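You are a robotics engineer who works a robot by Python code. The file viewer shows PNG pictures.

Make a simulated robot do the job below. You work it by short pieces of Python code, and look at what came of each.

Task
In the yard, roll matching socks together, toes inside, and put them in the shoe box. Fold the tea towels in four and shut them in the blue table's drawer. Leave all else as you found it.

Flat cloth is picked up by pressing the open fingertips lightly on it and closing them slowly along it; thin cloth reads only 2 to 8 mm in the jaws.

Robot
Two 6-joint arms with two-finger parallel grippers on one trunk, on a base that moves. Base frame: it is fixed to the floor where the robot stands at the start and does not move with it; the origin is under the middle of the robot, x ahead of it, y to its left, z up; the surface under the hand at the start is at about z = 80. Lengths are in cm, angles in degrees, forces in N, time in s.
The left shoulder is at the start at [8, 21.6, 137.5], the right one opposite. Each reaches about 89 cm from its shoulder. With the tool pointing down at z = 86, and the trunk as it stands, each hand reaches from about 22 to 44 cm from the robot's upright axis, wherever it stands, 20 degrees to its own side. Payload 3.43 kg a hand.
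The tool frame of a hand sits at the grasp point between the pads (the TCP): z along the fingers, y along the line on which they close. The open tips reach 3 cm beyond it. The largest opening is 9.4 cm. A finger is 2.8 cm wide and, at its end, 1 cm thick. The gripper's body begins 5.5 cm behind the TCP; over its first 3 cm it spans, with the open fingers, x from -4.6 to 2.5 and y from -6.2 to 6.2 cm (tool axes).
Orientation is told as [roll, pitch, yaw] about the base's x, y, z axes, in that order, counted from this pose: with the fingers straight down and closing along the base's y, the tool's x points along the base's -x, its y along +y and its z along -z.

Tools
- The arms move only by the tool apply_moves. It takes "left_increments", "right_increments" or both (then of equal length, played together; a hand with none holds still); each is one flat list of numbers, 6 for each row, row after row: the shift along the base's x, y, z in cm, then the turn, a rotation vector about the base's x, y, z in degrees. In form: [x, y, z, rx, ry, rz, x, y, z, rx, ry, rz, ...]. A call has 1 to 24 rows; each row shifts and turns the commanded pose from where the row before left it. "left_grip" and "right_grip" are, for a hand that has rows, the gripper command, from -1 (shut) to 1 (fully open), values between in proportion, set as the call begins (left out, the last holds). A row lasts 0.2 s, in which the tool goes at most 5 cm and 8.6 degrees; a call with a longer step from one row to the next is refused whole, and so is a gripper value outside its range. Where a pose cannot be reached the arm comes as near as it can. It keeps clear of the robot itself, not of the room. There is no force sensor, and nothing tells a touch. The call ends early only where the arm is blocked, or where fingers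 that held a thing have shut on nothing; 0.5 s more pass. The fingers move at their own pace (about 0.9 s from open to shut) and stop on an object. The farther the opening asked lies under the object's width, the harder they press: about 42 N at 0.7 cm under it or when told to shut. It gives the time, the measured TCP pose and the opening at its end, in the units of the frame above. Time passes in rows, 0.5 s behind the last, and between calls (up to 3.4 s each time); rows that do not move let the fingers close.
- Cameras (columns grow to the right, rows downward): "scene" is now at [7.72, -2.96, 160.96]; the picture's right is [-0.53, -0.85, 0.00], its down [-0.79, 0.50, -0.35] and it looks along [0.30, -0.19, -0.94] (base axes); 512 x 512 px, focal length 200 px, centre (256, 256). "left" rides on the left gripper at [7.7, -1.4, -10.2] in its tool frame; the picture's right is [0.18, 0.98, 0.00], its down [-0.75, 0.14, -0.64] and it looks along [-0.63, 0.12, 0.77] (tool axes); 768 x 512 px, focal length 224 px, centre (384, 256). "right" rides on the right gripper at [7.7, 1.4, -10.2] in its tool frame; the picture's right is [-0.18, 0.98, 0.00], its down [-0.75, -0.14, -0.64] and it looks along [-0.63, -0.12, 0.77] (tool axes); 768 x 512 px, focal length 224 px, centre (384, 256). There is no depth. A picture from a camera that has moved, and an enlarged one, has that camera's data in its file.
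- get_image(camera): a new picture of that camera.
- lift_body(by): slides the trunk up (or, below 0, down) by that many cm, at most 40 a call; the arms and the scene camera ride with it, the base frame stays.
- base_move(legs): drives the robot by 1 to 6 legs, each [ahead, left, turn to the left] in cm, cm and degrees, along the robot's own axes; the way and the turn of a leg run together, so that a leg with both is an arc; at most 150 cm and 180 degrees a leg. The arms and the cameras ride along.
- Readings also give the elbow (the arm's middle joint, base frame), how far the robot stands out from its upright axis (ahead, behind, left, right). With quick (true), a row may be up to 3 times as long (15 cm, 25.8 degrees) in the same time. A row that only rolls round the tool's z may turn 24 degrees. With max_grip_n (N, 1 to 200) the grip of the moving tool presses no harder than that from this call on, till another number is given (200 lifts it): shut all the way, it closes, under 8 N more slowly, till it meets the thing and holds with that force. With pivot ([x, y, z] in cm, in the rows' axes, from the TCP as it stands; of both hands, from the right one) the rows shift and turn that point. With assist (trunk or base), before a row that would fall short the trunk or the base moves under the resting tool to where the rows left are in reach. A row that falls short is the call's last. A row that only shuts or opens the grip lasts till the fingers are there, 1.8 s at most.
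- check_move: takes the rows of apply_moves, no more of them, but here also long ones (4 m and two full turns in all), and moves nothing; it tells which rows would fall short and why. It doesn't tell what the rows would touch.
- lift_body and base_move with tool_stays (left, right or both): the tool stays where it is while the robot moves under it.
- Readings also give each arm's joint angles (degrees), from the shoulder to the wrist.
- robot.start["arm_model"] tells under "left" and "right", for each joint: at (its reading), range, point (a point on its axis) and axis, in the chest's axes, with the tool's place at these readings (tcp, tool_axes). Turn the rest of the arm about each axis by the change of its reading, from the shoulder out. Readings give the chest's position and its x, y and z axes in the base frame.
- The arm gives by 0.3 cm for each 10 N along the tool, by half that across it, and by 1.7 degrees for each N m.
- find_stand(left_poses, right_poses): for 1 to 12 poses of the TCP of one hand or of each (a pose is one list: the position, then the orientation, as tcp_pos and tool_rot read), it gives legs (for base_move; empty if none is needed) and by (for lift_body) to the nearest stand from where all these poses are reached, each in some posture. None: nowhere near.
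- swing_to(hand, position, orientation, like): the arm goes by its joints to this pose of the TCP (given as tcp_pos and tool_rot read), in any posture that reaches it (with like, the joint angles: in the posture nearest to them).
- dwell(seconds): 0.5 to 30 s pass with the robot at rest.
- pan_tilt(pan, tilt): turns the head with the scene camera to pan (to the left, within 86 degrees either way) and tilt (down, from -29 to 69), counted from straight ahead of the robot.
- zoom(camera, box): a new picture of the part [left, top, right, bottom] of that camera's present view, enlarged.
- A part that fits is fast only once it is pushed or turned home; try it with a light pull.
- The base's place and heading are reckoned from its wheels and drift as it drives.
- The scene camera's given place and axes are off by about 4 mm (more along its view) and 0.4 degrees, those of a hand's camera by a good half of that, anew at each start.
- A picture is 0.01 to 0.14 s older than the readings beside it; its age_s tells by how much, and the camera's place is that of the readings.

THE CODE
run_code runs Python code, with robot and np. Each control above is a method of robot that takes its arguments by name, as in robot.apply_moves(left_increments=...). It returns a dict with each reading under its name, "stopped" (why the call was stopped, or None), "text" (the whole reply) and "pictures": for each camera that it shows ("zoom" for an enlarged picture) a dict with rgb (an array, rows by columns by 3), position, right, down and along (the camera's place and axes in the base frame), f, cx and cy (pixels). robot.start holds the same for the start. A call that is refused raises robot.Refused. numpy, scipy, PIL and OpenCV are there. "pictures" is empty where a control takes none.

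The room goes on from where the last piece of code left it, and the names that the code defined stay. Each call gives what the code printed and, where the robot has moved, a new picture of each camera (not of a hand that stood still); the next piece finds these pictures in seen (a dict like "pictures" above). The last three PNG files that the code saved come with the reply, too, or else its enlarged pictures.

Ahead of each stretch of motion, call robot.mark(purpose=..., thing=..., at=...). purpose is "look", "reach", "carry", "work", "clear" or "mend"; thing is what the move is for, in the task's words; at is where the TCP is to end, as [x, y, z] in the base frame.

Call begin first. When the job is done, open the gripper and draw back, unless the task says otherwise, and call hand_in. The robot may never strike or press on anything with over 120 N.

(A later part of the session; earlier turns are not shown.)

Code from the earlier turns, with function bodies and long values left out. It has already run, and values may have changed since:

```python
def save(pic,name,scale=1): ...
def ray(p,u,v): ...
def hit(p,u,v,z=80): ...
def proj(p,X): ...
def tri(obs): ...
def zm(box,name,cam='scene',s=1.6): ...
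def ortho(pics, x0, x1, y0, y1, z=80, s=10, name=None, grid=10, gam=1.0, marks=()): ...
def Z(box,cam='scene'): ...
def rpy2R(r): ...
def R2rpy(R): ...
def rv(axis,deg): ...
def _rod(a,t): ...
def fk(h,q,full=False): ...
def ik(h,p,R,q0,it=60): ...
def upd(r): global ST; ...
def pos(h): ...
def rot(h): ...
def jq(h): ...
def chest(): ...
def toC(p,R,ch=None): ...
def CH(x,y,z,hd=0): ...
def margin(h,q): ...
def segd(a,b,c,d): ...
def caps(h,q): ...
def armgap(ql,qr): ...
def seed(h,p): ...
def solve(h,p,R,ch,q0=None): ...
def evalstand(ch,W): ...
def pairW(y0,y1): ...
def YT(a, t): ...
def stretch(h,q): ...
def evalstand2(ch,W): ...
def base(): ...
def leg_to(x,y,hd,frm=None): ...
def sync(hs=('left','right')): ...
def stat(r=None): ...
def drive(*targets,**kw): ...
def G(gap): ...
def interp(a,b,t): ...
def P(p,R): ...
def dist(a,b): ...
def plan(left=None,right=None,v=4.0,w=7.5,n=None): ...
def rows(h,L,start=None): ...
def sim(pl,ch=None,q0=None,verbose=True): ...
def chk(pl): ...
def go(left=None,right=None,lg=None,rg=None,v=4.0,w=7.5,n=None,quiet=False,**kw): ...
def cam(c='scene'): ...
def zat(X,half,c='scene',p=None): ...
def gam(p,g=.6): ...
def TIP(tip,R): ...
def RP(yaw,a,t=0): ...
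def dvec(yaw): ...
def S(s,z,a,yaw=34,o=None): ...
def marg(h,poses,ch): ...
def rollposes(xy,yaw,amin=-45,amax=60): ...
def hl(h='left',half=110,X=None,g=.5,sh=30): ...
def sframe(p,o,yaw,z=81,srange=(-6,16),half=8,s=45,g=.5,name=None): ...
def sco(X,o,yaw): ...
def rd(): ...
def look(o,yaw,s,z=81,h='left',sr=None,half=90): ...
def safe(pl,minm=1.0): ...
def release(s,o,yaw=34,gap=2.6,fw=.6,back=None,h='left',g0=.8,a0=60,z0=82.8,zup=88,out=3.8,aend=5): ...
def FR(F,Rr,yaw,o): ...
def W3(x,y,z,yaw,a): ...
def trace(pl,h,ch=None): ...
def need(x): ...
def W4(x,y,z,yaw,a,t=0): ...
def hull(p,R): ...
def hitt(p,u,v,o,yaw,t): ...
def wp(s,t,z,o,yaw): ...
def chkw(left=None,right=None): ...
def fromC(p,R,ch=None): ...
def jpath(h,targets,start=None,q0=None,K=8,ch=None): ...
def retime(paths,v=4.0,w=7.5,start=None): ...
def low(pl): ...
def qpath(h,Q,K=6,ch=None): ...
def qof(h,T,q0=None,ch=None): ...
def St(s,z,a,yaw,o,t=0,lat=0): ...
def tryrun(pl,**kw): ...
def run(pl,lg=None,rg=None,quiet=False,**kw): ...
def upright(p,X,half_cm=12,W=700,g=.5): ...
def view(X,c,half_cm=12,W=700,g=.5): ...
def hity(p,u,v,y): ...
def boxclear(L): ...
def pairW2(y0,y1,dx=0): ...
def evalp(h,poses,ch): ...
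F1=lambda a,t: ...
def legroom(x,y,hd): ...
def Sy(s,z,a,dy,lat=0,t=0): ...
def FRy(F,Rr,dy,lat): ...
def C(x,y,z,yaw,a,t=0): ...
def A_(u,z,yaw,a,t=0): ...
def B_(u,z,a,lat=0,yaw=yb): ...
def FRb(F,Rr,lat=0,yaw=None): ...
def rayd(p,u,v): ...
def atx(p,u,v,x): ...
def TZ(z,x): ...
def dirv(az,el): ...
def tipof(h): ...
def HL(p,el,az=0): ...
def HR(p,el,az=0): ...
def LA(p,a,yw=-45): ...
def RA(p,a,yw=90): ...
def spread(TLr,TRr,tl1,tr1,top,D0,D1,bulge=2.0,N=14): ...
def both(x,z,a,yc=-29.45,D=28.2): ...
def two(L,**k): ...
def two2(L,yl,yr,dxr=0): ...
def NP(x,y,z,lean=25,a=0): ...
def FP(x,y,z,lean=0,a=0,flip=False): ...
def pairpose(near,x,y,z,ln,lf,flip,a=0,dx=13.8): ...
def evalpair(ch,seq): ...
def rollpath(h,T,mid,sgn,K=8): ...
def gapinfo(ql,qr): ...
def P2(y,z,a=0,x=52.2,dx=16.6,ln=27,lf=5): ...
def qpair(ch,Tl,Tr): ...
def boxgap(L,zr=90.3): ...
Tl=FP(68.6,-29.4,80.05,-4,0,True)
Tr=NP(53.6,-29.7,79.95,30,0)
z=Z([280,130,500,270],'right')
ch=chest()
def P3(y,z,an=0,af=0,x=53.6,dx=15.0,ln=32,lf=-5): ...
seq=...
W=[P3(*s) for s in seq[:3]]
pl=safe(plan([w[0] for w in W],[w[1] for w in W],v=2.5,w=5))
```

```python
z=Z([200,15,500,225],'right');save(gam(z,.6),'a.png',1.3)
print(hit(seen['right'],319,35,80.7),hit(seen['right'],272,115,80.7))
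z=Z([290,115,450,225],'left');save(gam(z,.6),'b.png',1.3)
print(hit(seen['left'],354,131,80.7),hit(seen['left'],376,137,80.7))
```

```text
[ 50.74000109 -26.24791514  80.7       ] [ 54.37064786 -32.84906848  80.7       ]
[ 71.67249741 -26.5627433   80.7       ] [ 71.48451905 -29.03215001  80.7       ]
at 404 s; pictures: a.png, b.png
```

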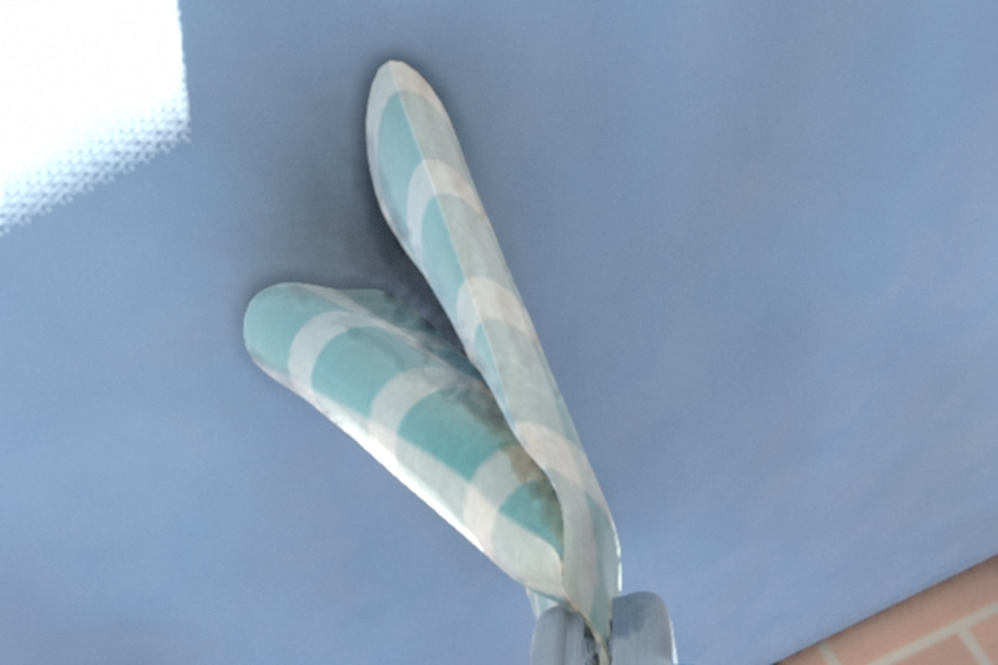

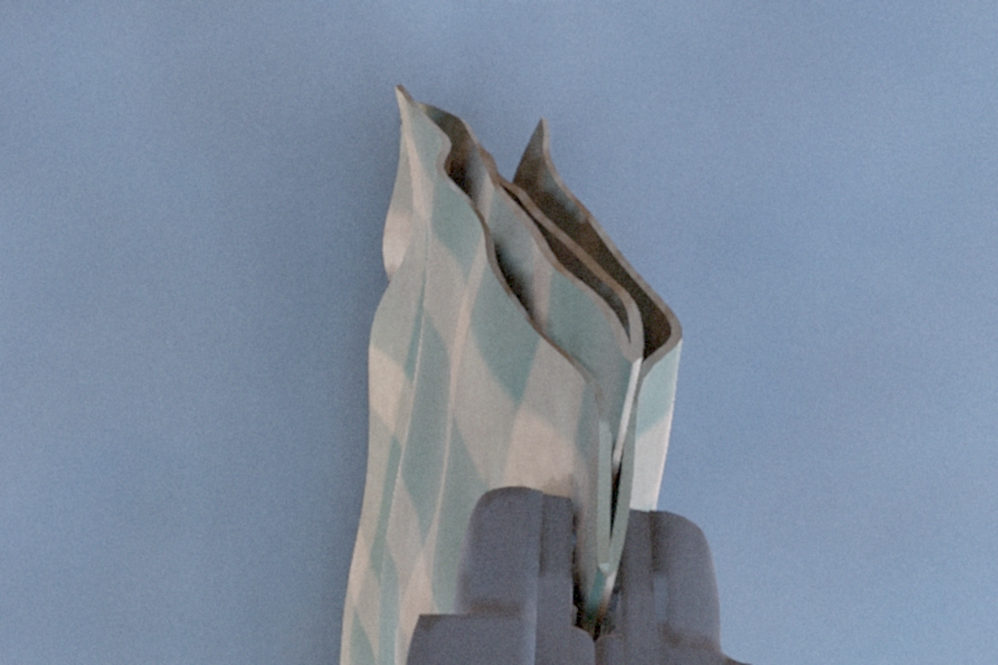

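```python
seq2=[(-30.5,93.8,16,-4,53.4,15,33,-6),(-34.5,90.8,13,0,53.6,15,32,-7),(-38,87.6,12,4,53.8,15,31,-8)]
for s in seq2+[(-43.3,81.8,10,7,53.6,15,30,-10),(-46,81.8,3,2,53.6,15,30,-10)]:
    a,b=P3(*s);print(s,evalpair(ch,[(a,b)]),boxgap([a,b]))
W=[P3(*s) for s in seq2]
pl=safe(plan([w[0] for w in W],[w[1] for w in W],v=2.0,w=5))
run(pl)
z=Z([200,30,620,300],'right');save(gam(z,.6),'a.png',1.3)
save(gam(zat([60,-30,83],55),.7),'b.png',1.6)
```

```text
(-30.5, 93.8, 16, -4, 53.4, 15, 33, -6) (2.8, 8, -41) 99.0
(-34.5, 90.8, 13, 0, 53.6, 15, 32, -7) (4.6, 14, -34) 15.8
(-38, 87.6, 12, 4, 53.8, 15, 31, -8) (5.5, 21, -36) 11.7
(-43.3, 81.8, 10, 7, 53.6, 15, 30, -10) (7.2, 30, -42) 4.1
(-46, 81.8, 3, 2, 53.6, 15, 30, -10) (7.2, 30, -42) 2.5
t=405.9 base [14.35, -30.02, 0.3] chestz 139.5
 l [68.16, -38.32, 90.86] [-3.7, 7.9, 179.3] gap 0.33 q [-36, 29, 70, -8, -95, -146]
 r [52.04, -38.53, 90.96] [13.8, -30.3, -7.5] gap 0.4 q [-27, -23, 126, -5, -70, 31]
at 406 s; pictures: scene, right, left, a.png, b.png
```

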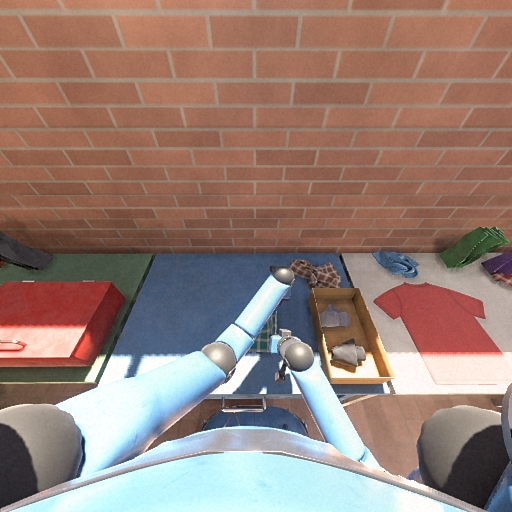

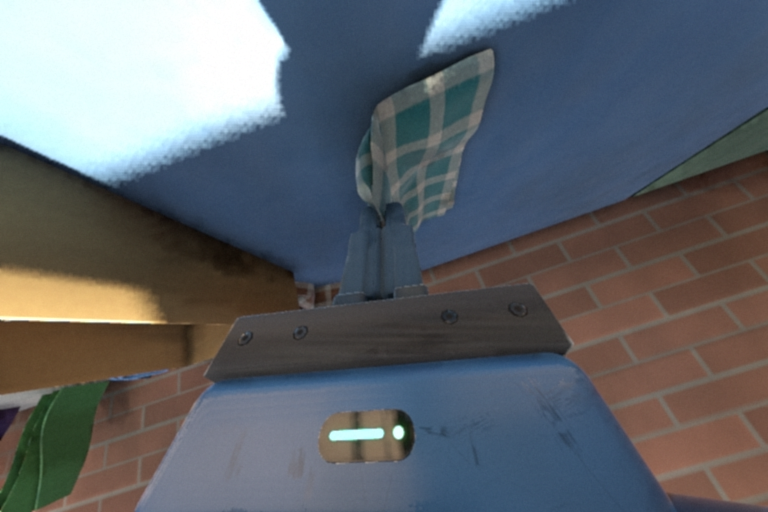

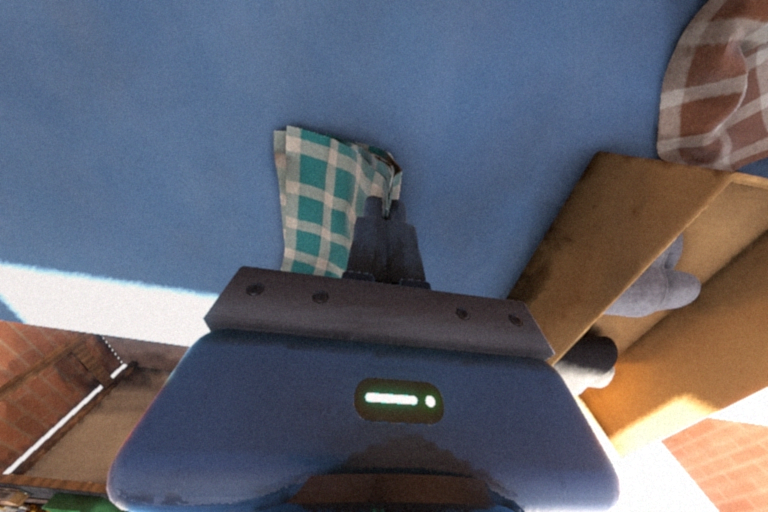

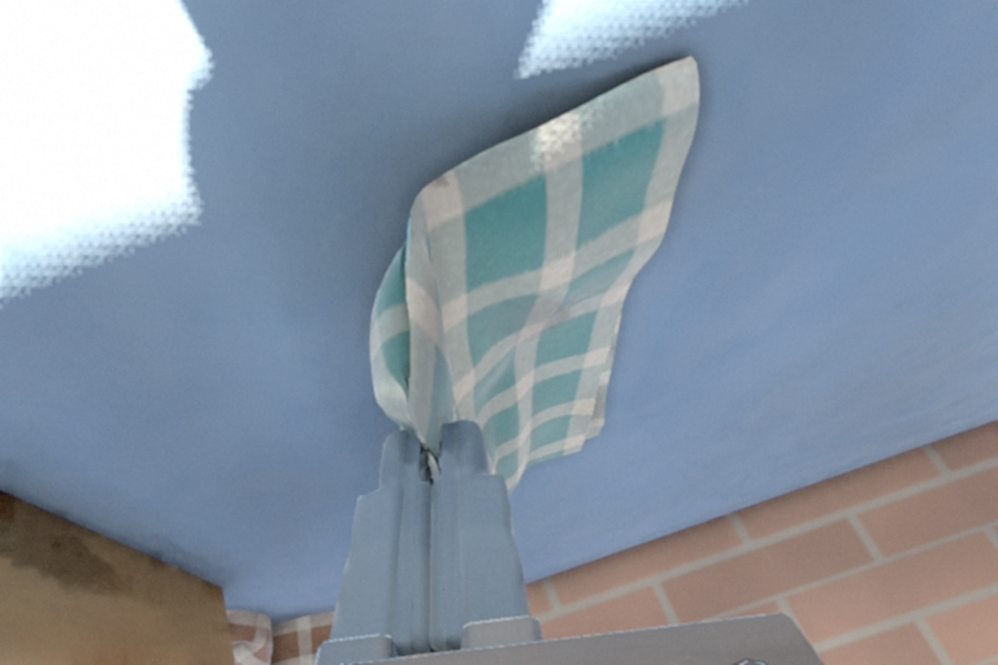

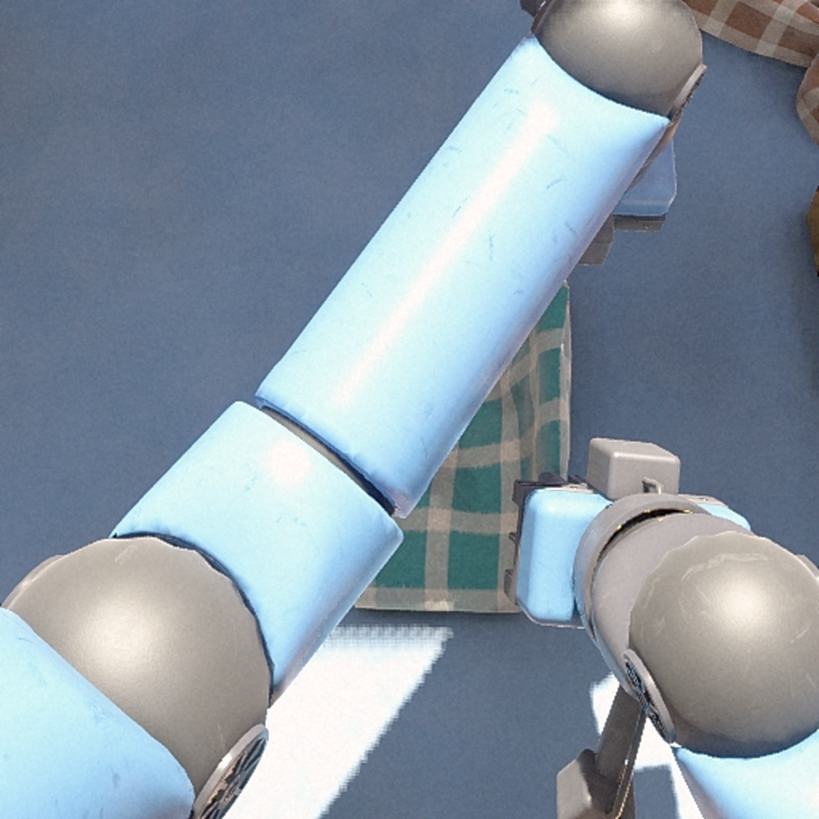

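```python
z=Z([330,70,450,210],'right');save(gam(z,.5),'a.png',1.5)
z=Z([262,110,420,220],'left');save(gam(z,.6),'b.png',1.4)
pR=cam('right');print(pR['position'])
for u,v in((493,49),(377,104),(371,125),(357,160)): print(hit(pR,u,v,80.3),hit(pR,u,v,81.5))
```

```text
[ 40.28 -38.01  95.88]
[ 51.26616479 -27.24683675  80.3       ] [ 50.41999035 -28.0758352   81.5       ]
[ 51.87979471 -35.72267268  80.3       ] [ 50.98635737 -35.8988468   81.5       ]
[ 53.30581532 -36.51891014  80.3       ] [ 52.30254328 -36.6337566   81.5       ]
[ 56.14179596 -38.53795153  80.3       ] [ 54.92009152 -38.49728774  81.5       ]
at 406 s; pictures: a.png, b.png
```

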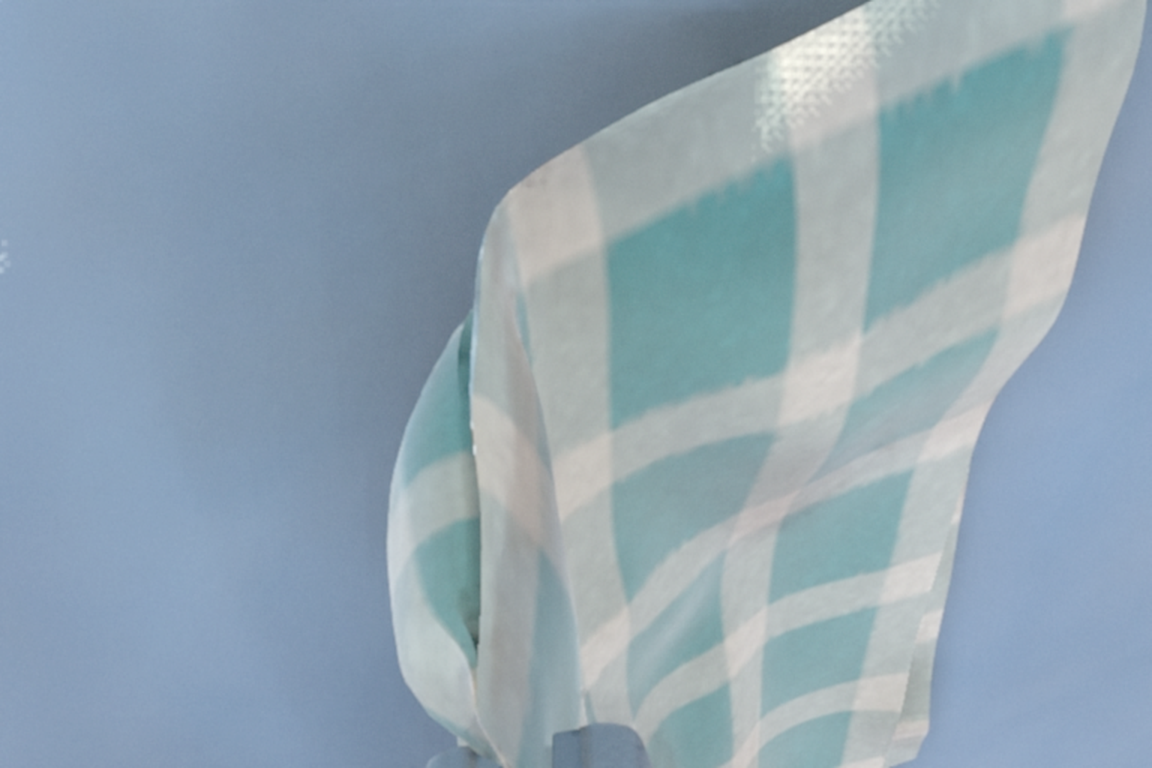

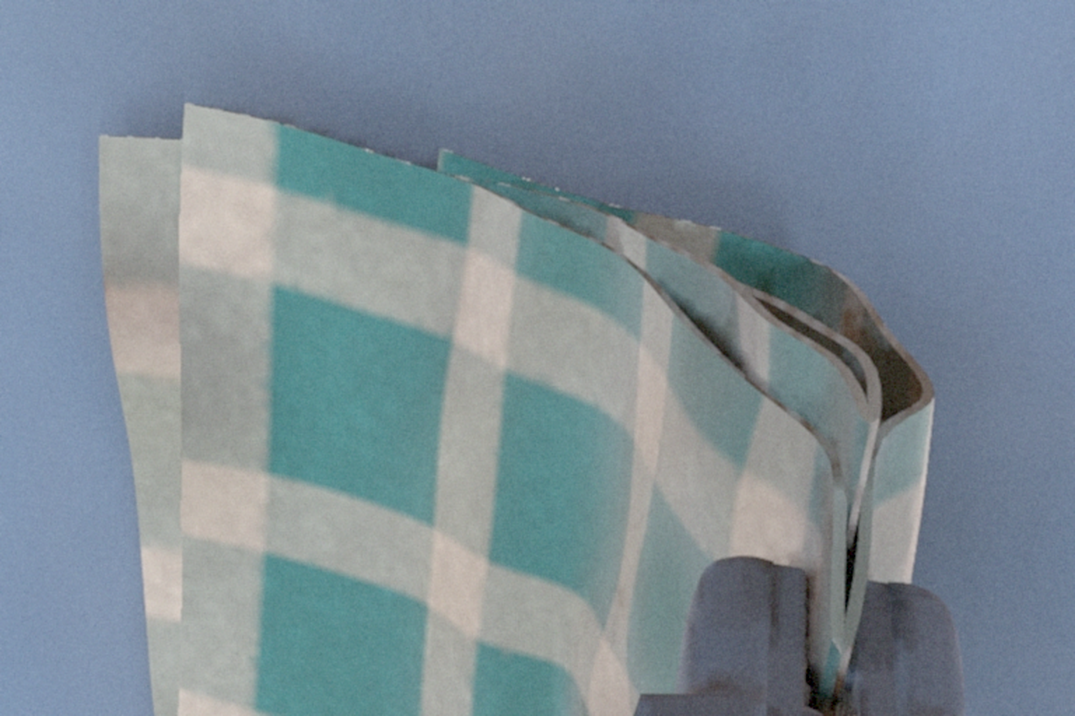

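```python
seq3=[(-42,84.2,11,6,53.8,15,30,-9),(-45,81.7,8,7,53.8,15,28,-10)]
for s in seq3+[(-47.3,81.7,0,0,53.8,15,28,-10)]:
    a,b=P3(*s);print(s,evalpair(ch,[(a,b)]),boxgap([a,b]))
W=[P3(*s) for s in seq3]
pl=safe(plan([w[0] for w in W],[w[1] for w in W],v=2.0,w=5))
robot.mark(purpose='work',thing='green tea towel, lay the second fold down',at=[float(v) for v in W[-1][1][0]])
run(pl)
z=Z([320,90,640,300],'right');save(gam(z,.5),'a.png',1.4)
z=Z([150,90,450,290],'left');save(gam(z,.6),'b.png',1.4)
```

```text
(-42, 84.2, 11, 6, 53.8, 15, 30, -9) (6.7, 26, -40) 5.7
(-45, 81.7, 8, 7, 53.8, 15, 28, -10) (7.0, 30, -43) 2.8
(-47.3, 81.7, 0, 0, 53.8, 15, 28, -10) (6.7, 30, -43) 1.5
t=407.3 base [14.35, -30.02, 0.3] chestz 139.5
 l [68.05, -45.46, 84.95] [-6.8, 9.8, 179.0] gap 0.33 q [-43, 42, 35, -12, -76, -135]
 r [52.15, -45.34, 85.14] [8.9, -28.0, -4.4] gap 0.4 q [-11, -24, 118, 2, -64, 13]
at 407 s; pictures: scene, right, left, a.png, b.png
```

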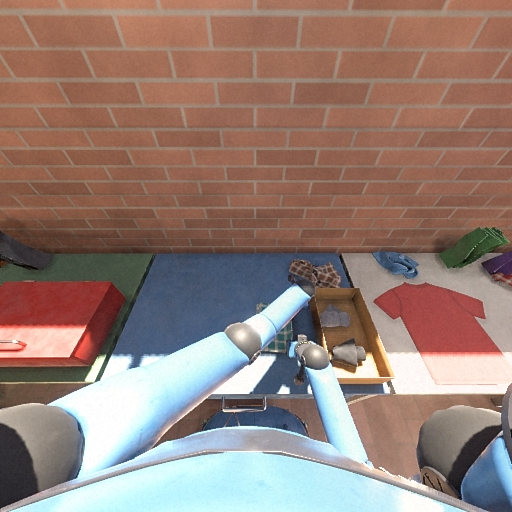

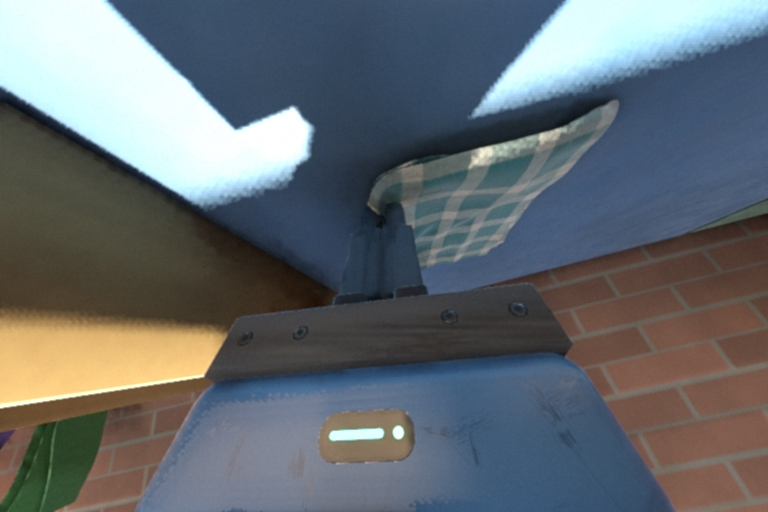

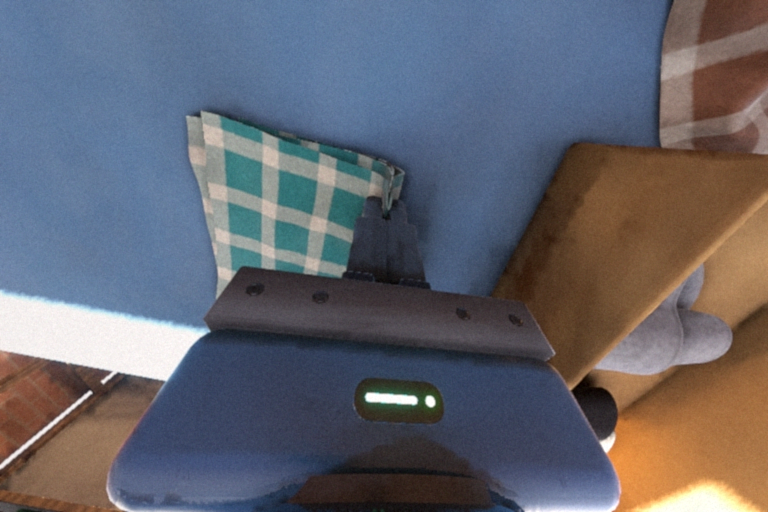

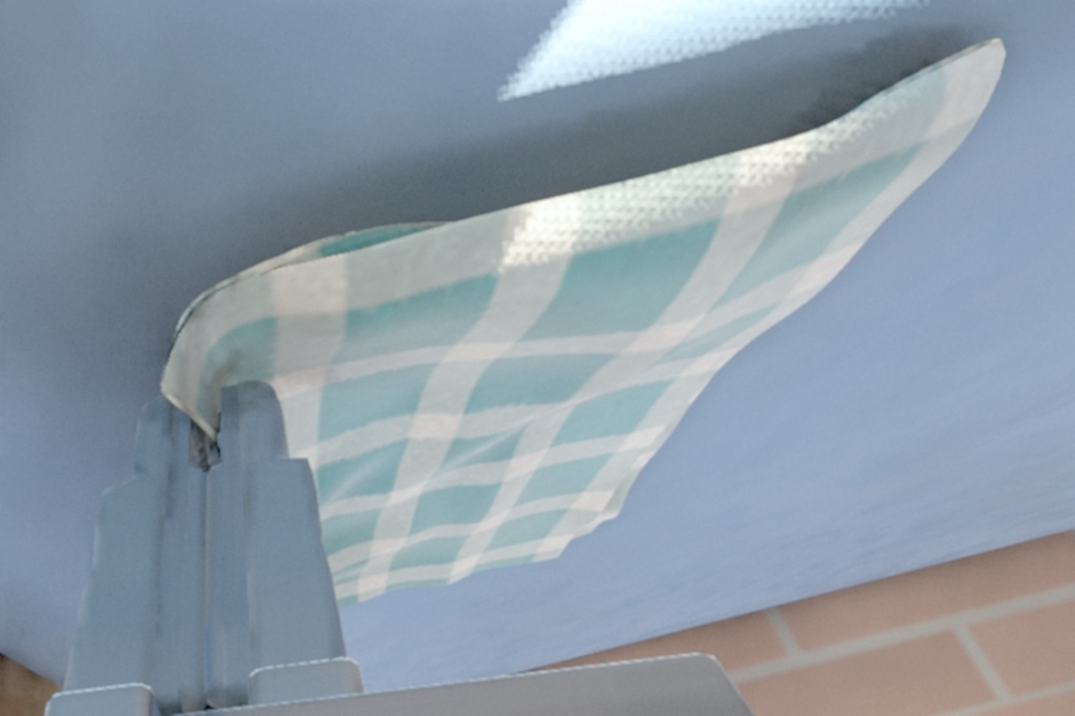

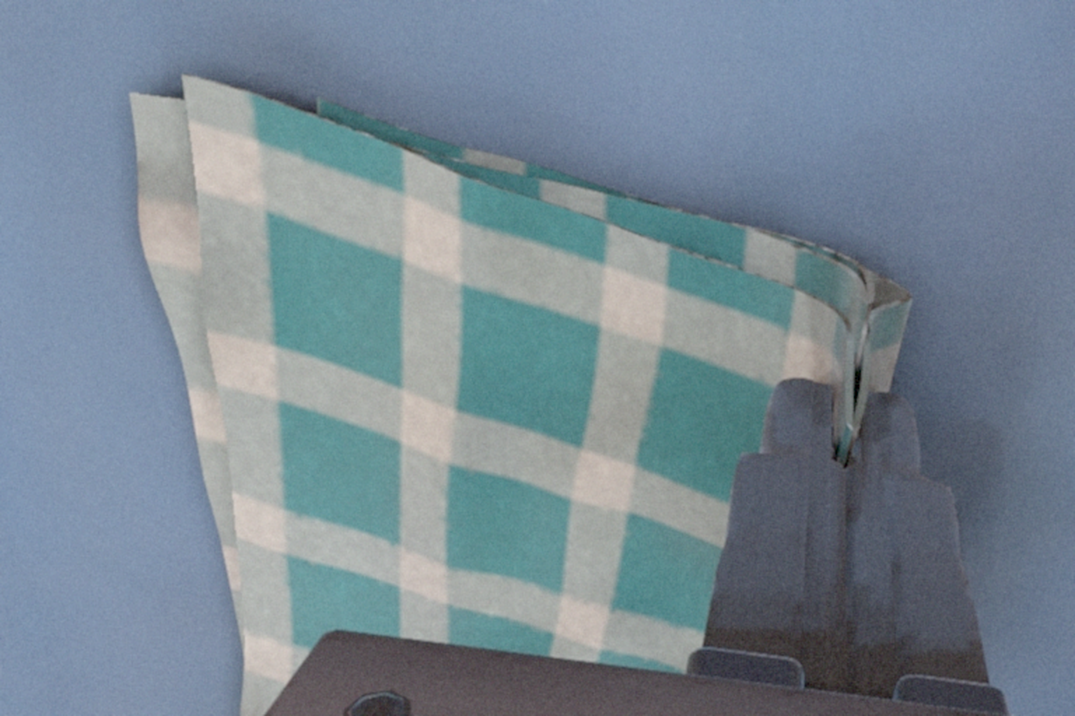

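```python
robot.mark(purpose='clear',thing='green tea towel',at=[52,-45,93])
W=[P3(-45.2,81.7,7,6,53.8,15,28,-10)]
go([w[0] for w in W],[w[1] for w in W],lg=1.6,rg=1.6,n=[1],quiet=True)
W=[P3(-47.4,82.0,0,0,53.8,15,27,-10),P3(-47.6,85.5,0,0,53.2,15,26,-10),P3(-45,90,0,0,52.5,15.3,28,-8)]
print(boxgap([w[1] for w in W]))
pl=safe(plan([w[0] for w in W],[w[1] for w in W],v=[1.2,2.5,3.5],w=5));run(pl)
z=Z([330,40,600,220],'right');save(gam(z,.5),'a.png',1.4)
z=Z([220,90,450,245],'left');save(gam(z,.6),'b.png',1.4)
```

```text
1.4
t=410.0 base [14.35, -30.02, 0.3] chestz 139.5
 l [67.12, -45.06, 93.28] [0.1, 8.2, -179.9] gap 1.65 q [-41, 34, 66, -5, -94, -139]
 r [50.83, -44.97, 93.5] [-0.2, -27.8, -0.1] gap 1.58 q [-20, -24, 133, -10, -83, 19]
at 410 s; pictures: scene, right, left, a.png, b.png
```

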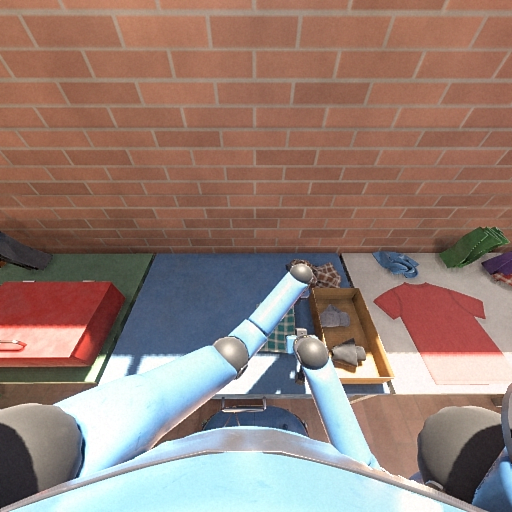

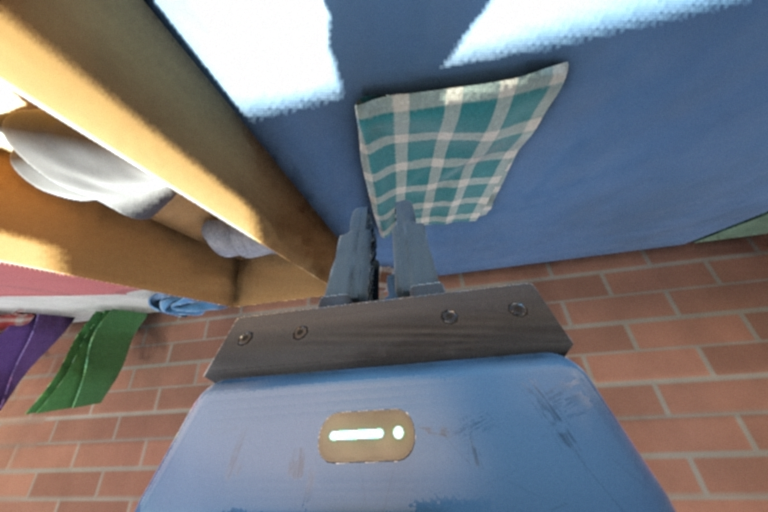

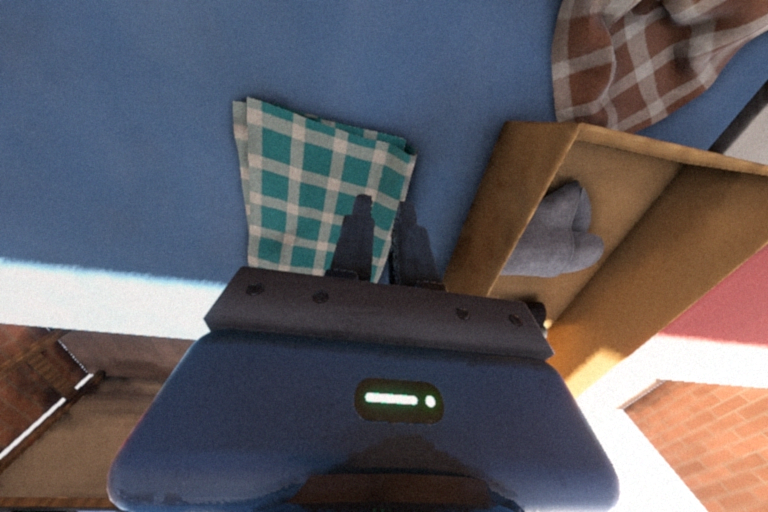

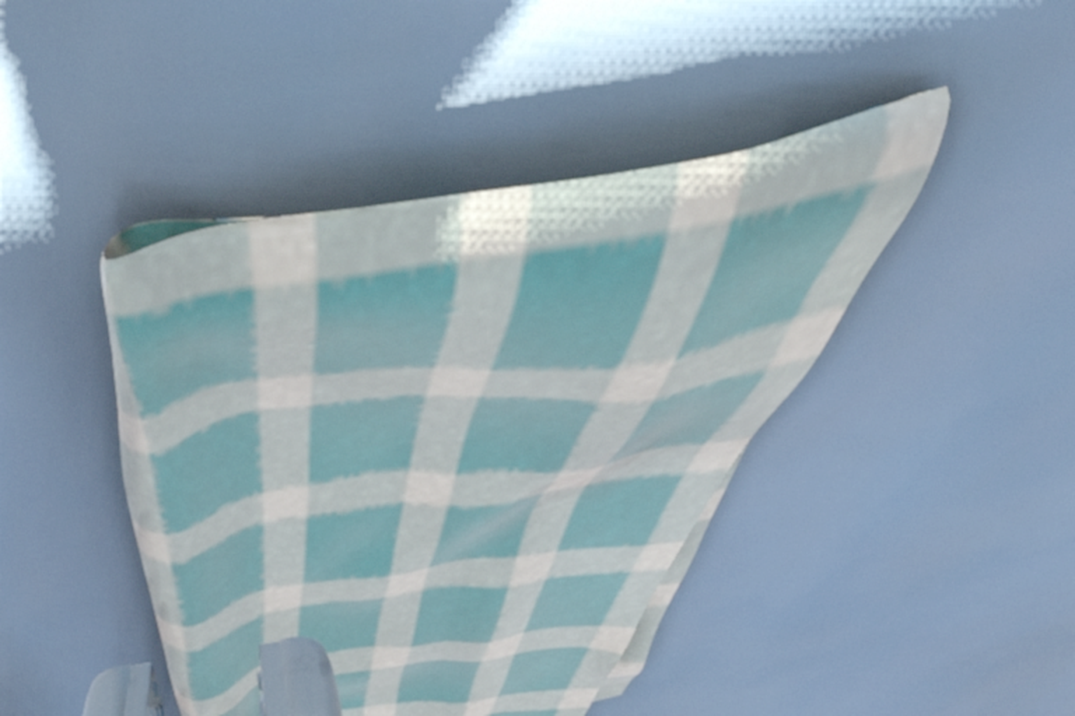

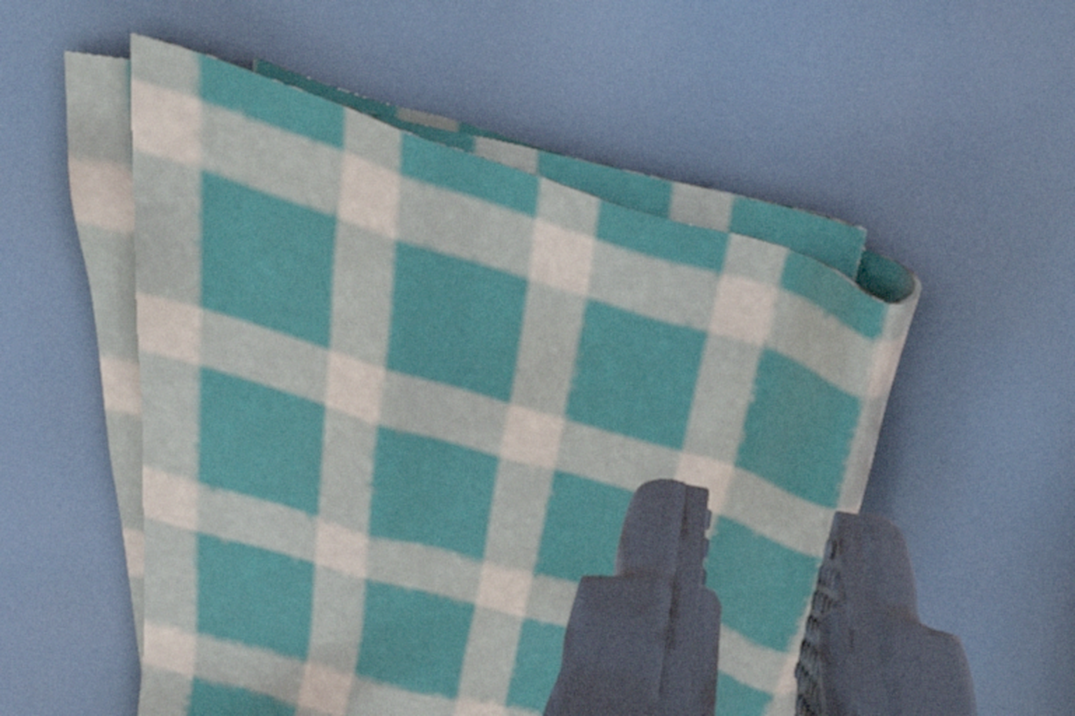

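```python
pL=cam('left');pR=cam('right')
print([hit(pL,u,v,80.5).round(1) for u,v in((233,102),(248,97),(416,155))],[hit(pR,u,v,81.3).round(1) for u,v in((568,62),(356,105))])
a=view([89,-60,82],'scene',17,900,.55);save(a,'a.png')
z=Z([520,0,768,165],'left');save(gam(z,.55),'b.png',1.5)
```

```text
[array([ 72.1, -31.2,  80.5]), array([ 72.7, -32.5,  80.5]), array([ 70.8, -48. ,  80.5])] [array([ 50.9, -30.8,  81.3]), array([ 50.5, -46.1,  81.3])]
at 410 s; pictures: a.png, b.png
```

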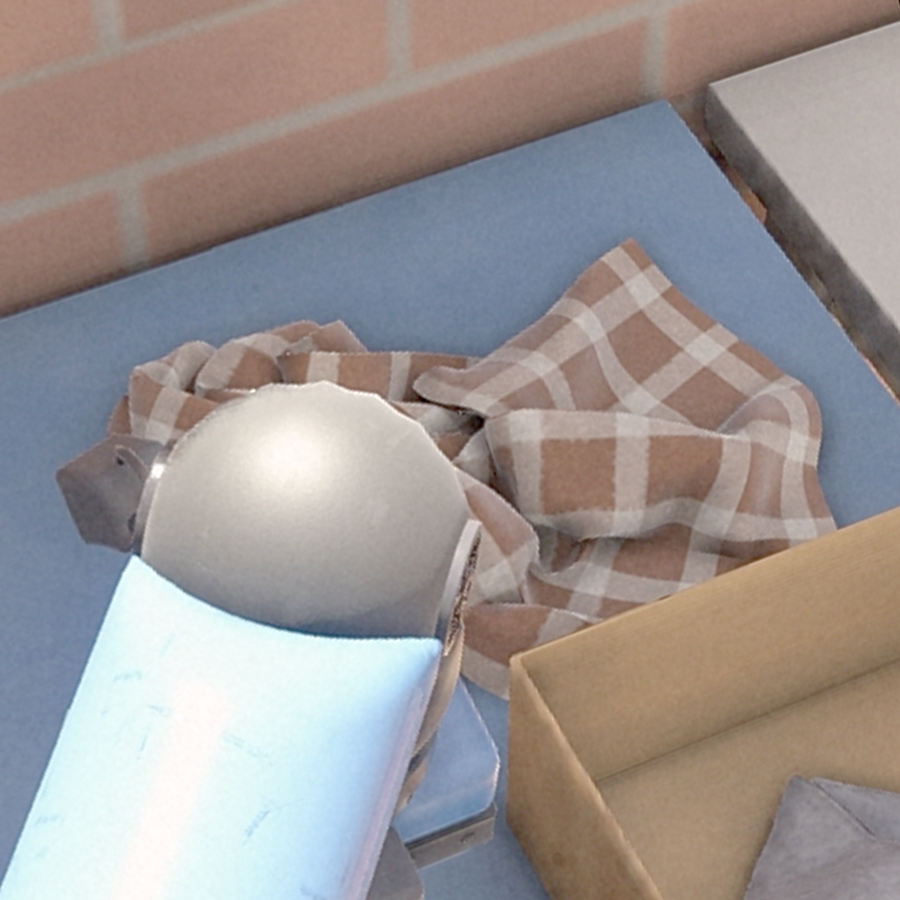

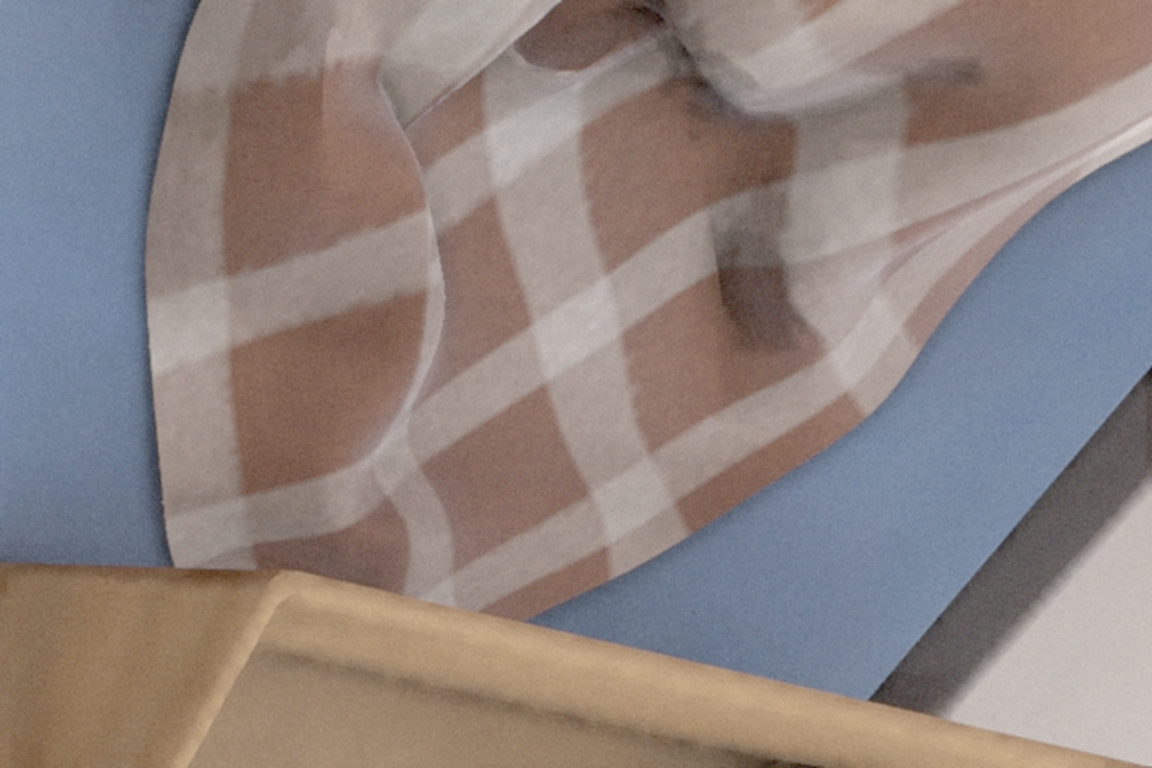

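```python
ch=chest()
for p,yw,ln in(([62,-8,103],-40,70),([64,-12,103],-45,75),([66,-10,105],-35,80)):
    print(evalp('left',[TIP(p,YT(yw,ln))],ch), solve('left',*TIP(p,YT(yw,ln)),ch,np.array([0,0,100,0,-50,0.]))[0].round())
TW=TIP([64,-12,102],YT(-45,72))
via=TIP([68,-28,96],YT(-115,5))
Ll,q=jpath('left',[via,TW],K=10);print([x.round() for x in q])
pl=retime({'left':Ll},v=4.5,w=8.4);sim(pl);print(low(pl));print([ (T[0]+3*T[1][:,2]).round() for T in pl['left'][::3]])
```

```text
[(0.0, 33, 122, 65, -82)] [ 33. -12. 123.  65. -82. -65.]
[(0.0, 26, 117, 69, -77)] [ 26. -11. 118.  70. -77. -68.]
[(0.0, 25, 119, 70, -65)] [ 26. -12. 119.  70. -66. -66.]
unreached left [ 68.1 -27.8  99. ] err 0.7 [ -21.   26.   90.    6. -115.  -92.]
[array([ -21.,   26.,   90.,    6., -115.,  -92.]), array([ 26., -10., 118.,  67., -78., -67.])]
sim rows 20 {'left': 'err 0.1 margin 0 step 6 q [ 26 -10 118  67 -78 -67]'} armgap 6.4
{'left': (np.float64(95.6), np.float64(90.8))}
[array([ 68., -43.,  91.]), array([ 69., -37.,  93.]), array([ 69., -31.,  95.]), array([ 68., -25.,  94.]), array([ 67., -21.,  94.]), array([ 66., -18.,  96.]), array([ 65., -14., 100.])]
at 410 s; pictures: none, as the robot has not moved
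```

```python
via=TIP([69,-29,93.5],rv([0,1,0],-14)@YT(-118,0))
Ll,q=jpath('left',[via,TW],K=10);print([x.round() for x in q])
pl=safe(retime({'left':Ll},v=4.5,w=8.4));sim(pl);print(low(pl))
robot.mark(purpose='clear',thing='green tea towel',at=[float(v) for v in TW[0]])
run(pl,lg=3.2)
save(view([88,-57,82],'scene',19,1000,.55),'a.png')
ortho(zat([88,-57,82],38),70,104,-78,-36,81,24,'b.png',5,.55)
```

```text
[array([ -27.,   19.,   96.,   -6., -102.,  -93.]), array([ 26., -10., 118.,  67., -78., -67.])]
sim rows 20 {'left': 'err 0.0 margin 14 step 7 q [ 26 -10 118  67 -78 -67]'} armgap 6.0
{'left': (np.float64(95.2), np.float64(90.5))}
t=414.6 base [14.34, -30.02, 0.3] chestz 139.5
 l [61.75, -10.02, 103.06] [0.9, -72.1, -45.6] gap 3.23 q [26, -11, 119, 66, -78, -67]
 r [50.85, -44.92, 93.49] [-0.2, -27.7, -0.1] gap 1.58 q [-20, -24, 133, -9, -83, 19]
at 415 s; pictures: scene, left, a.png, b.png
```

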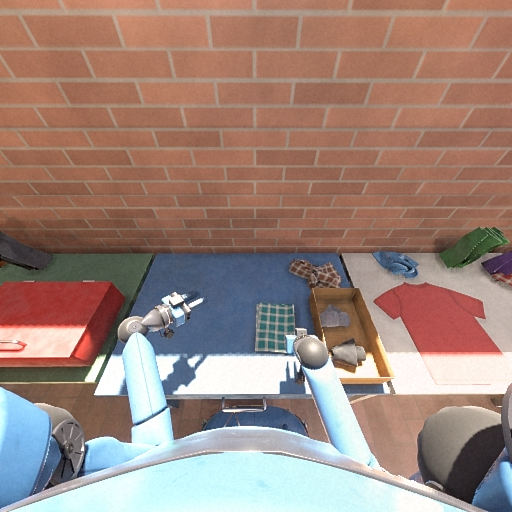

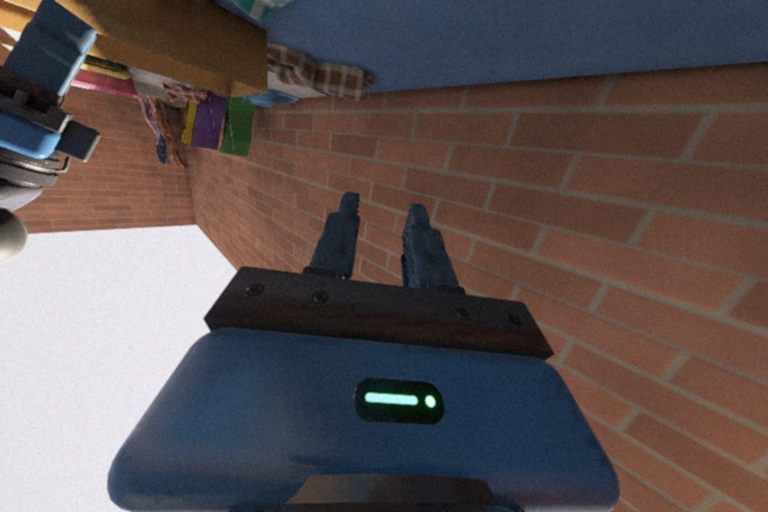

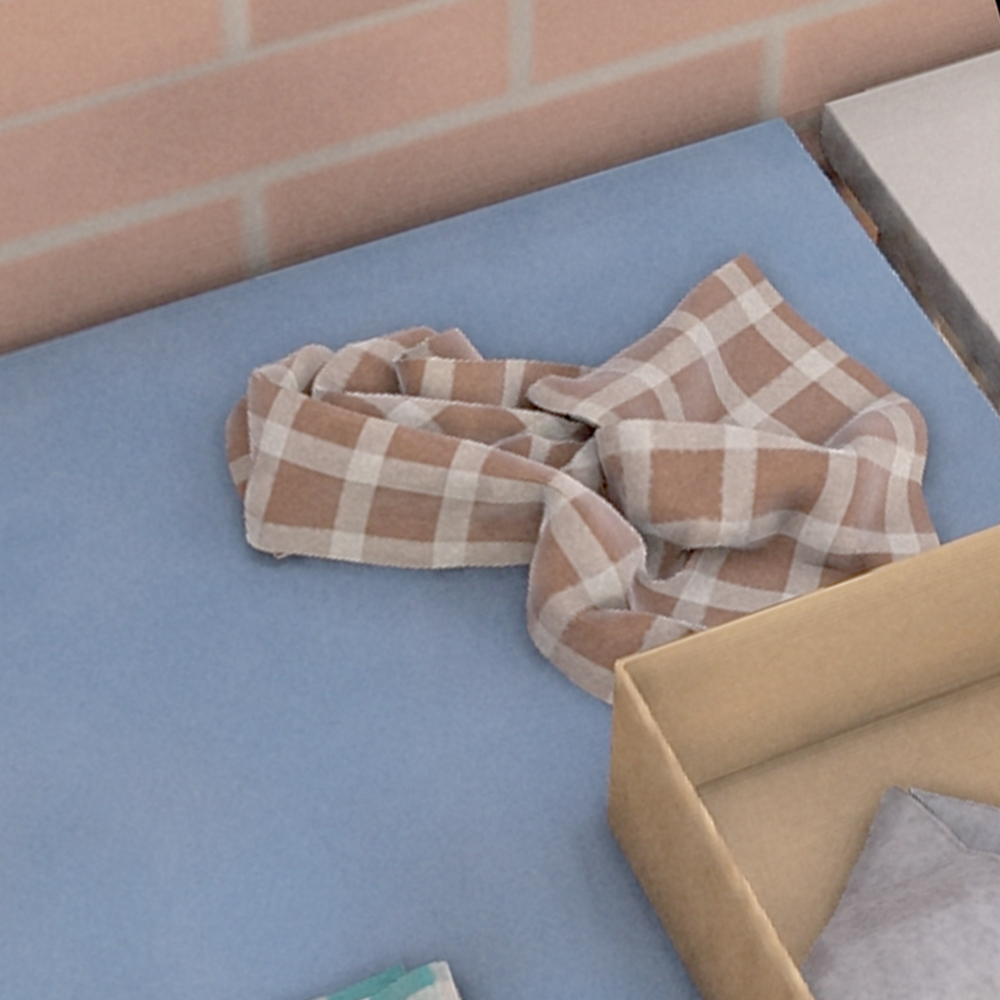

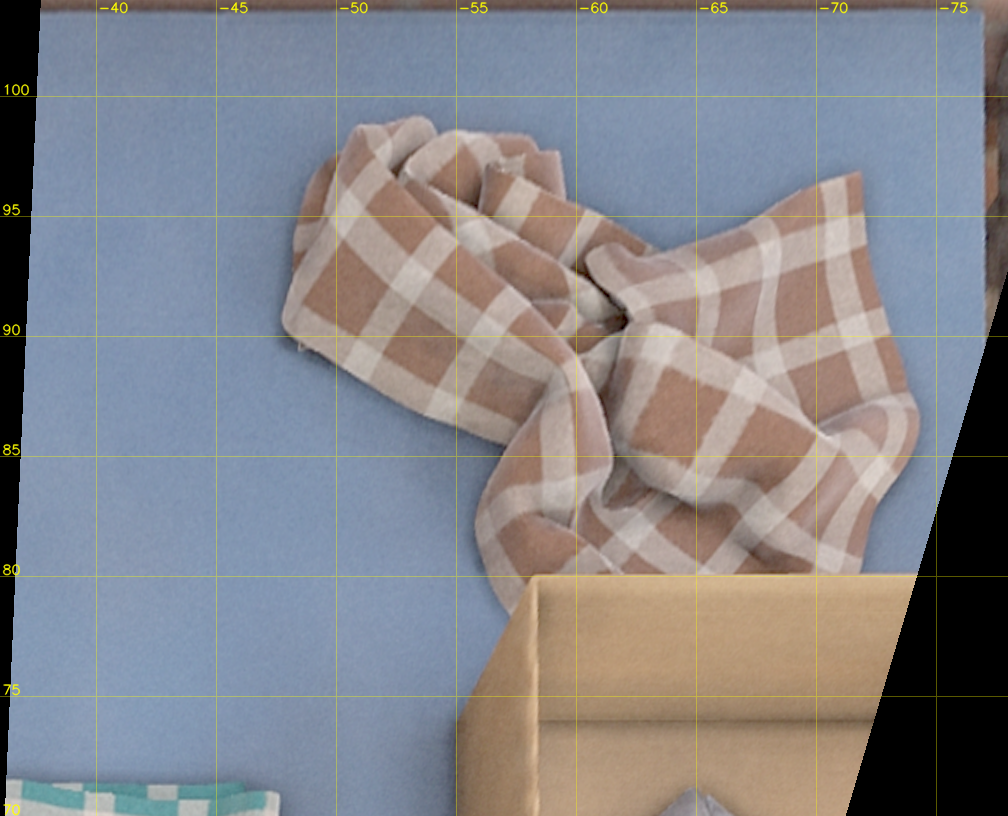

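```python
save(view([86,-57,82],'left',13,1100,.45),'a.png')
save(view([86,-59,82],'scene',9,900,.55),'b.png')
```

```text
at 415 s; pictures: a.png, b.png
```

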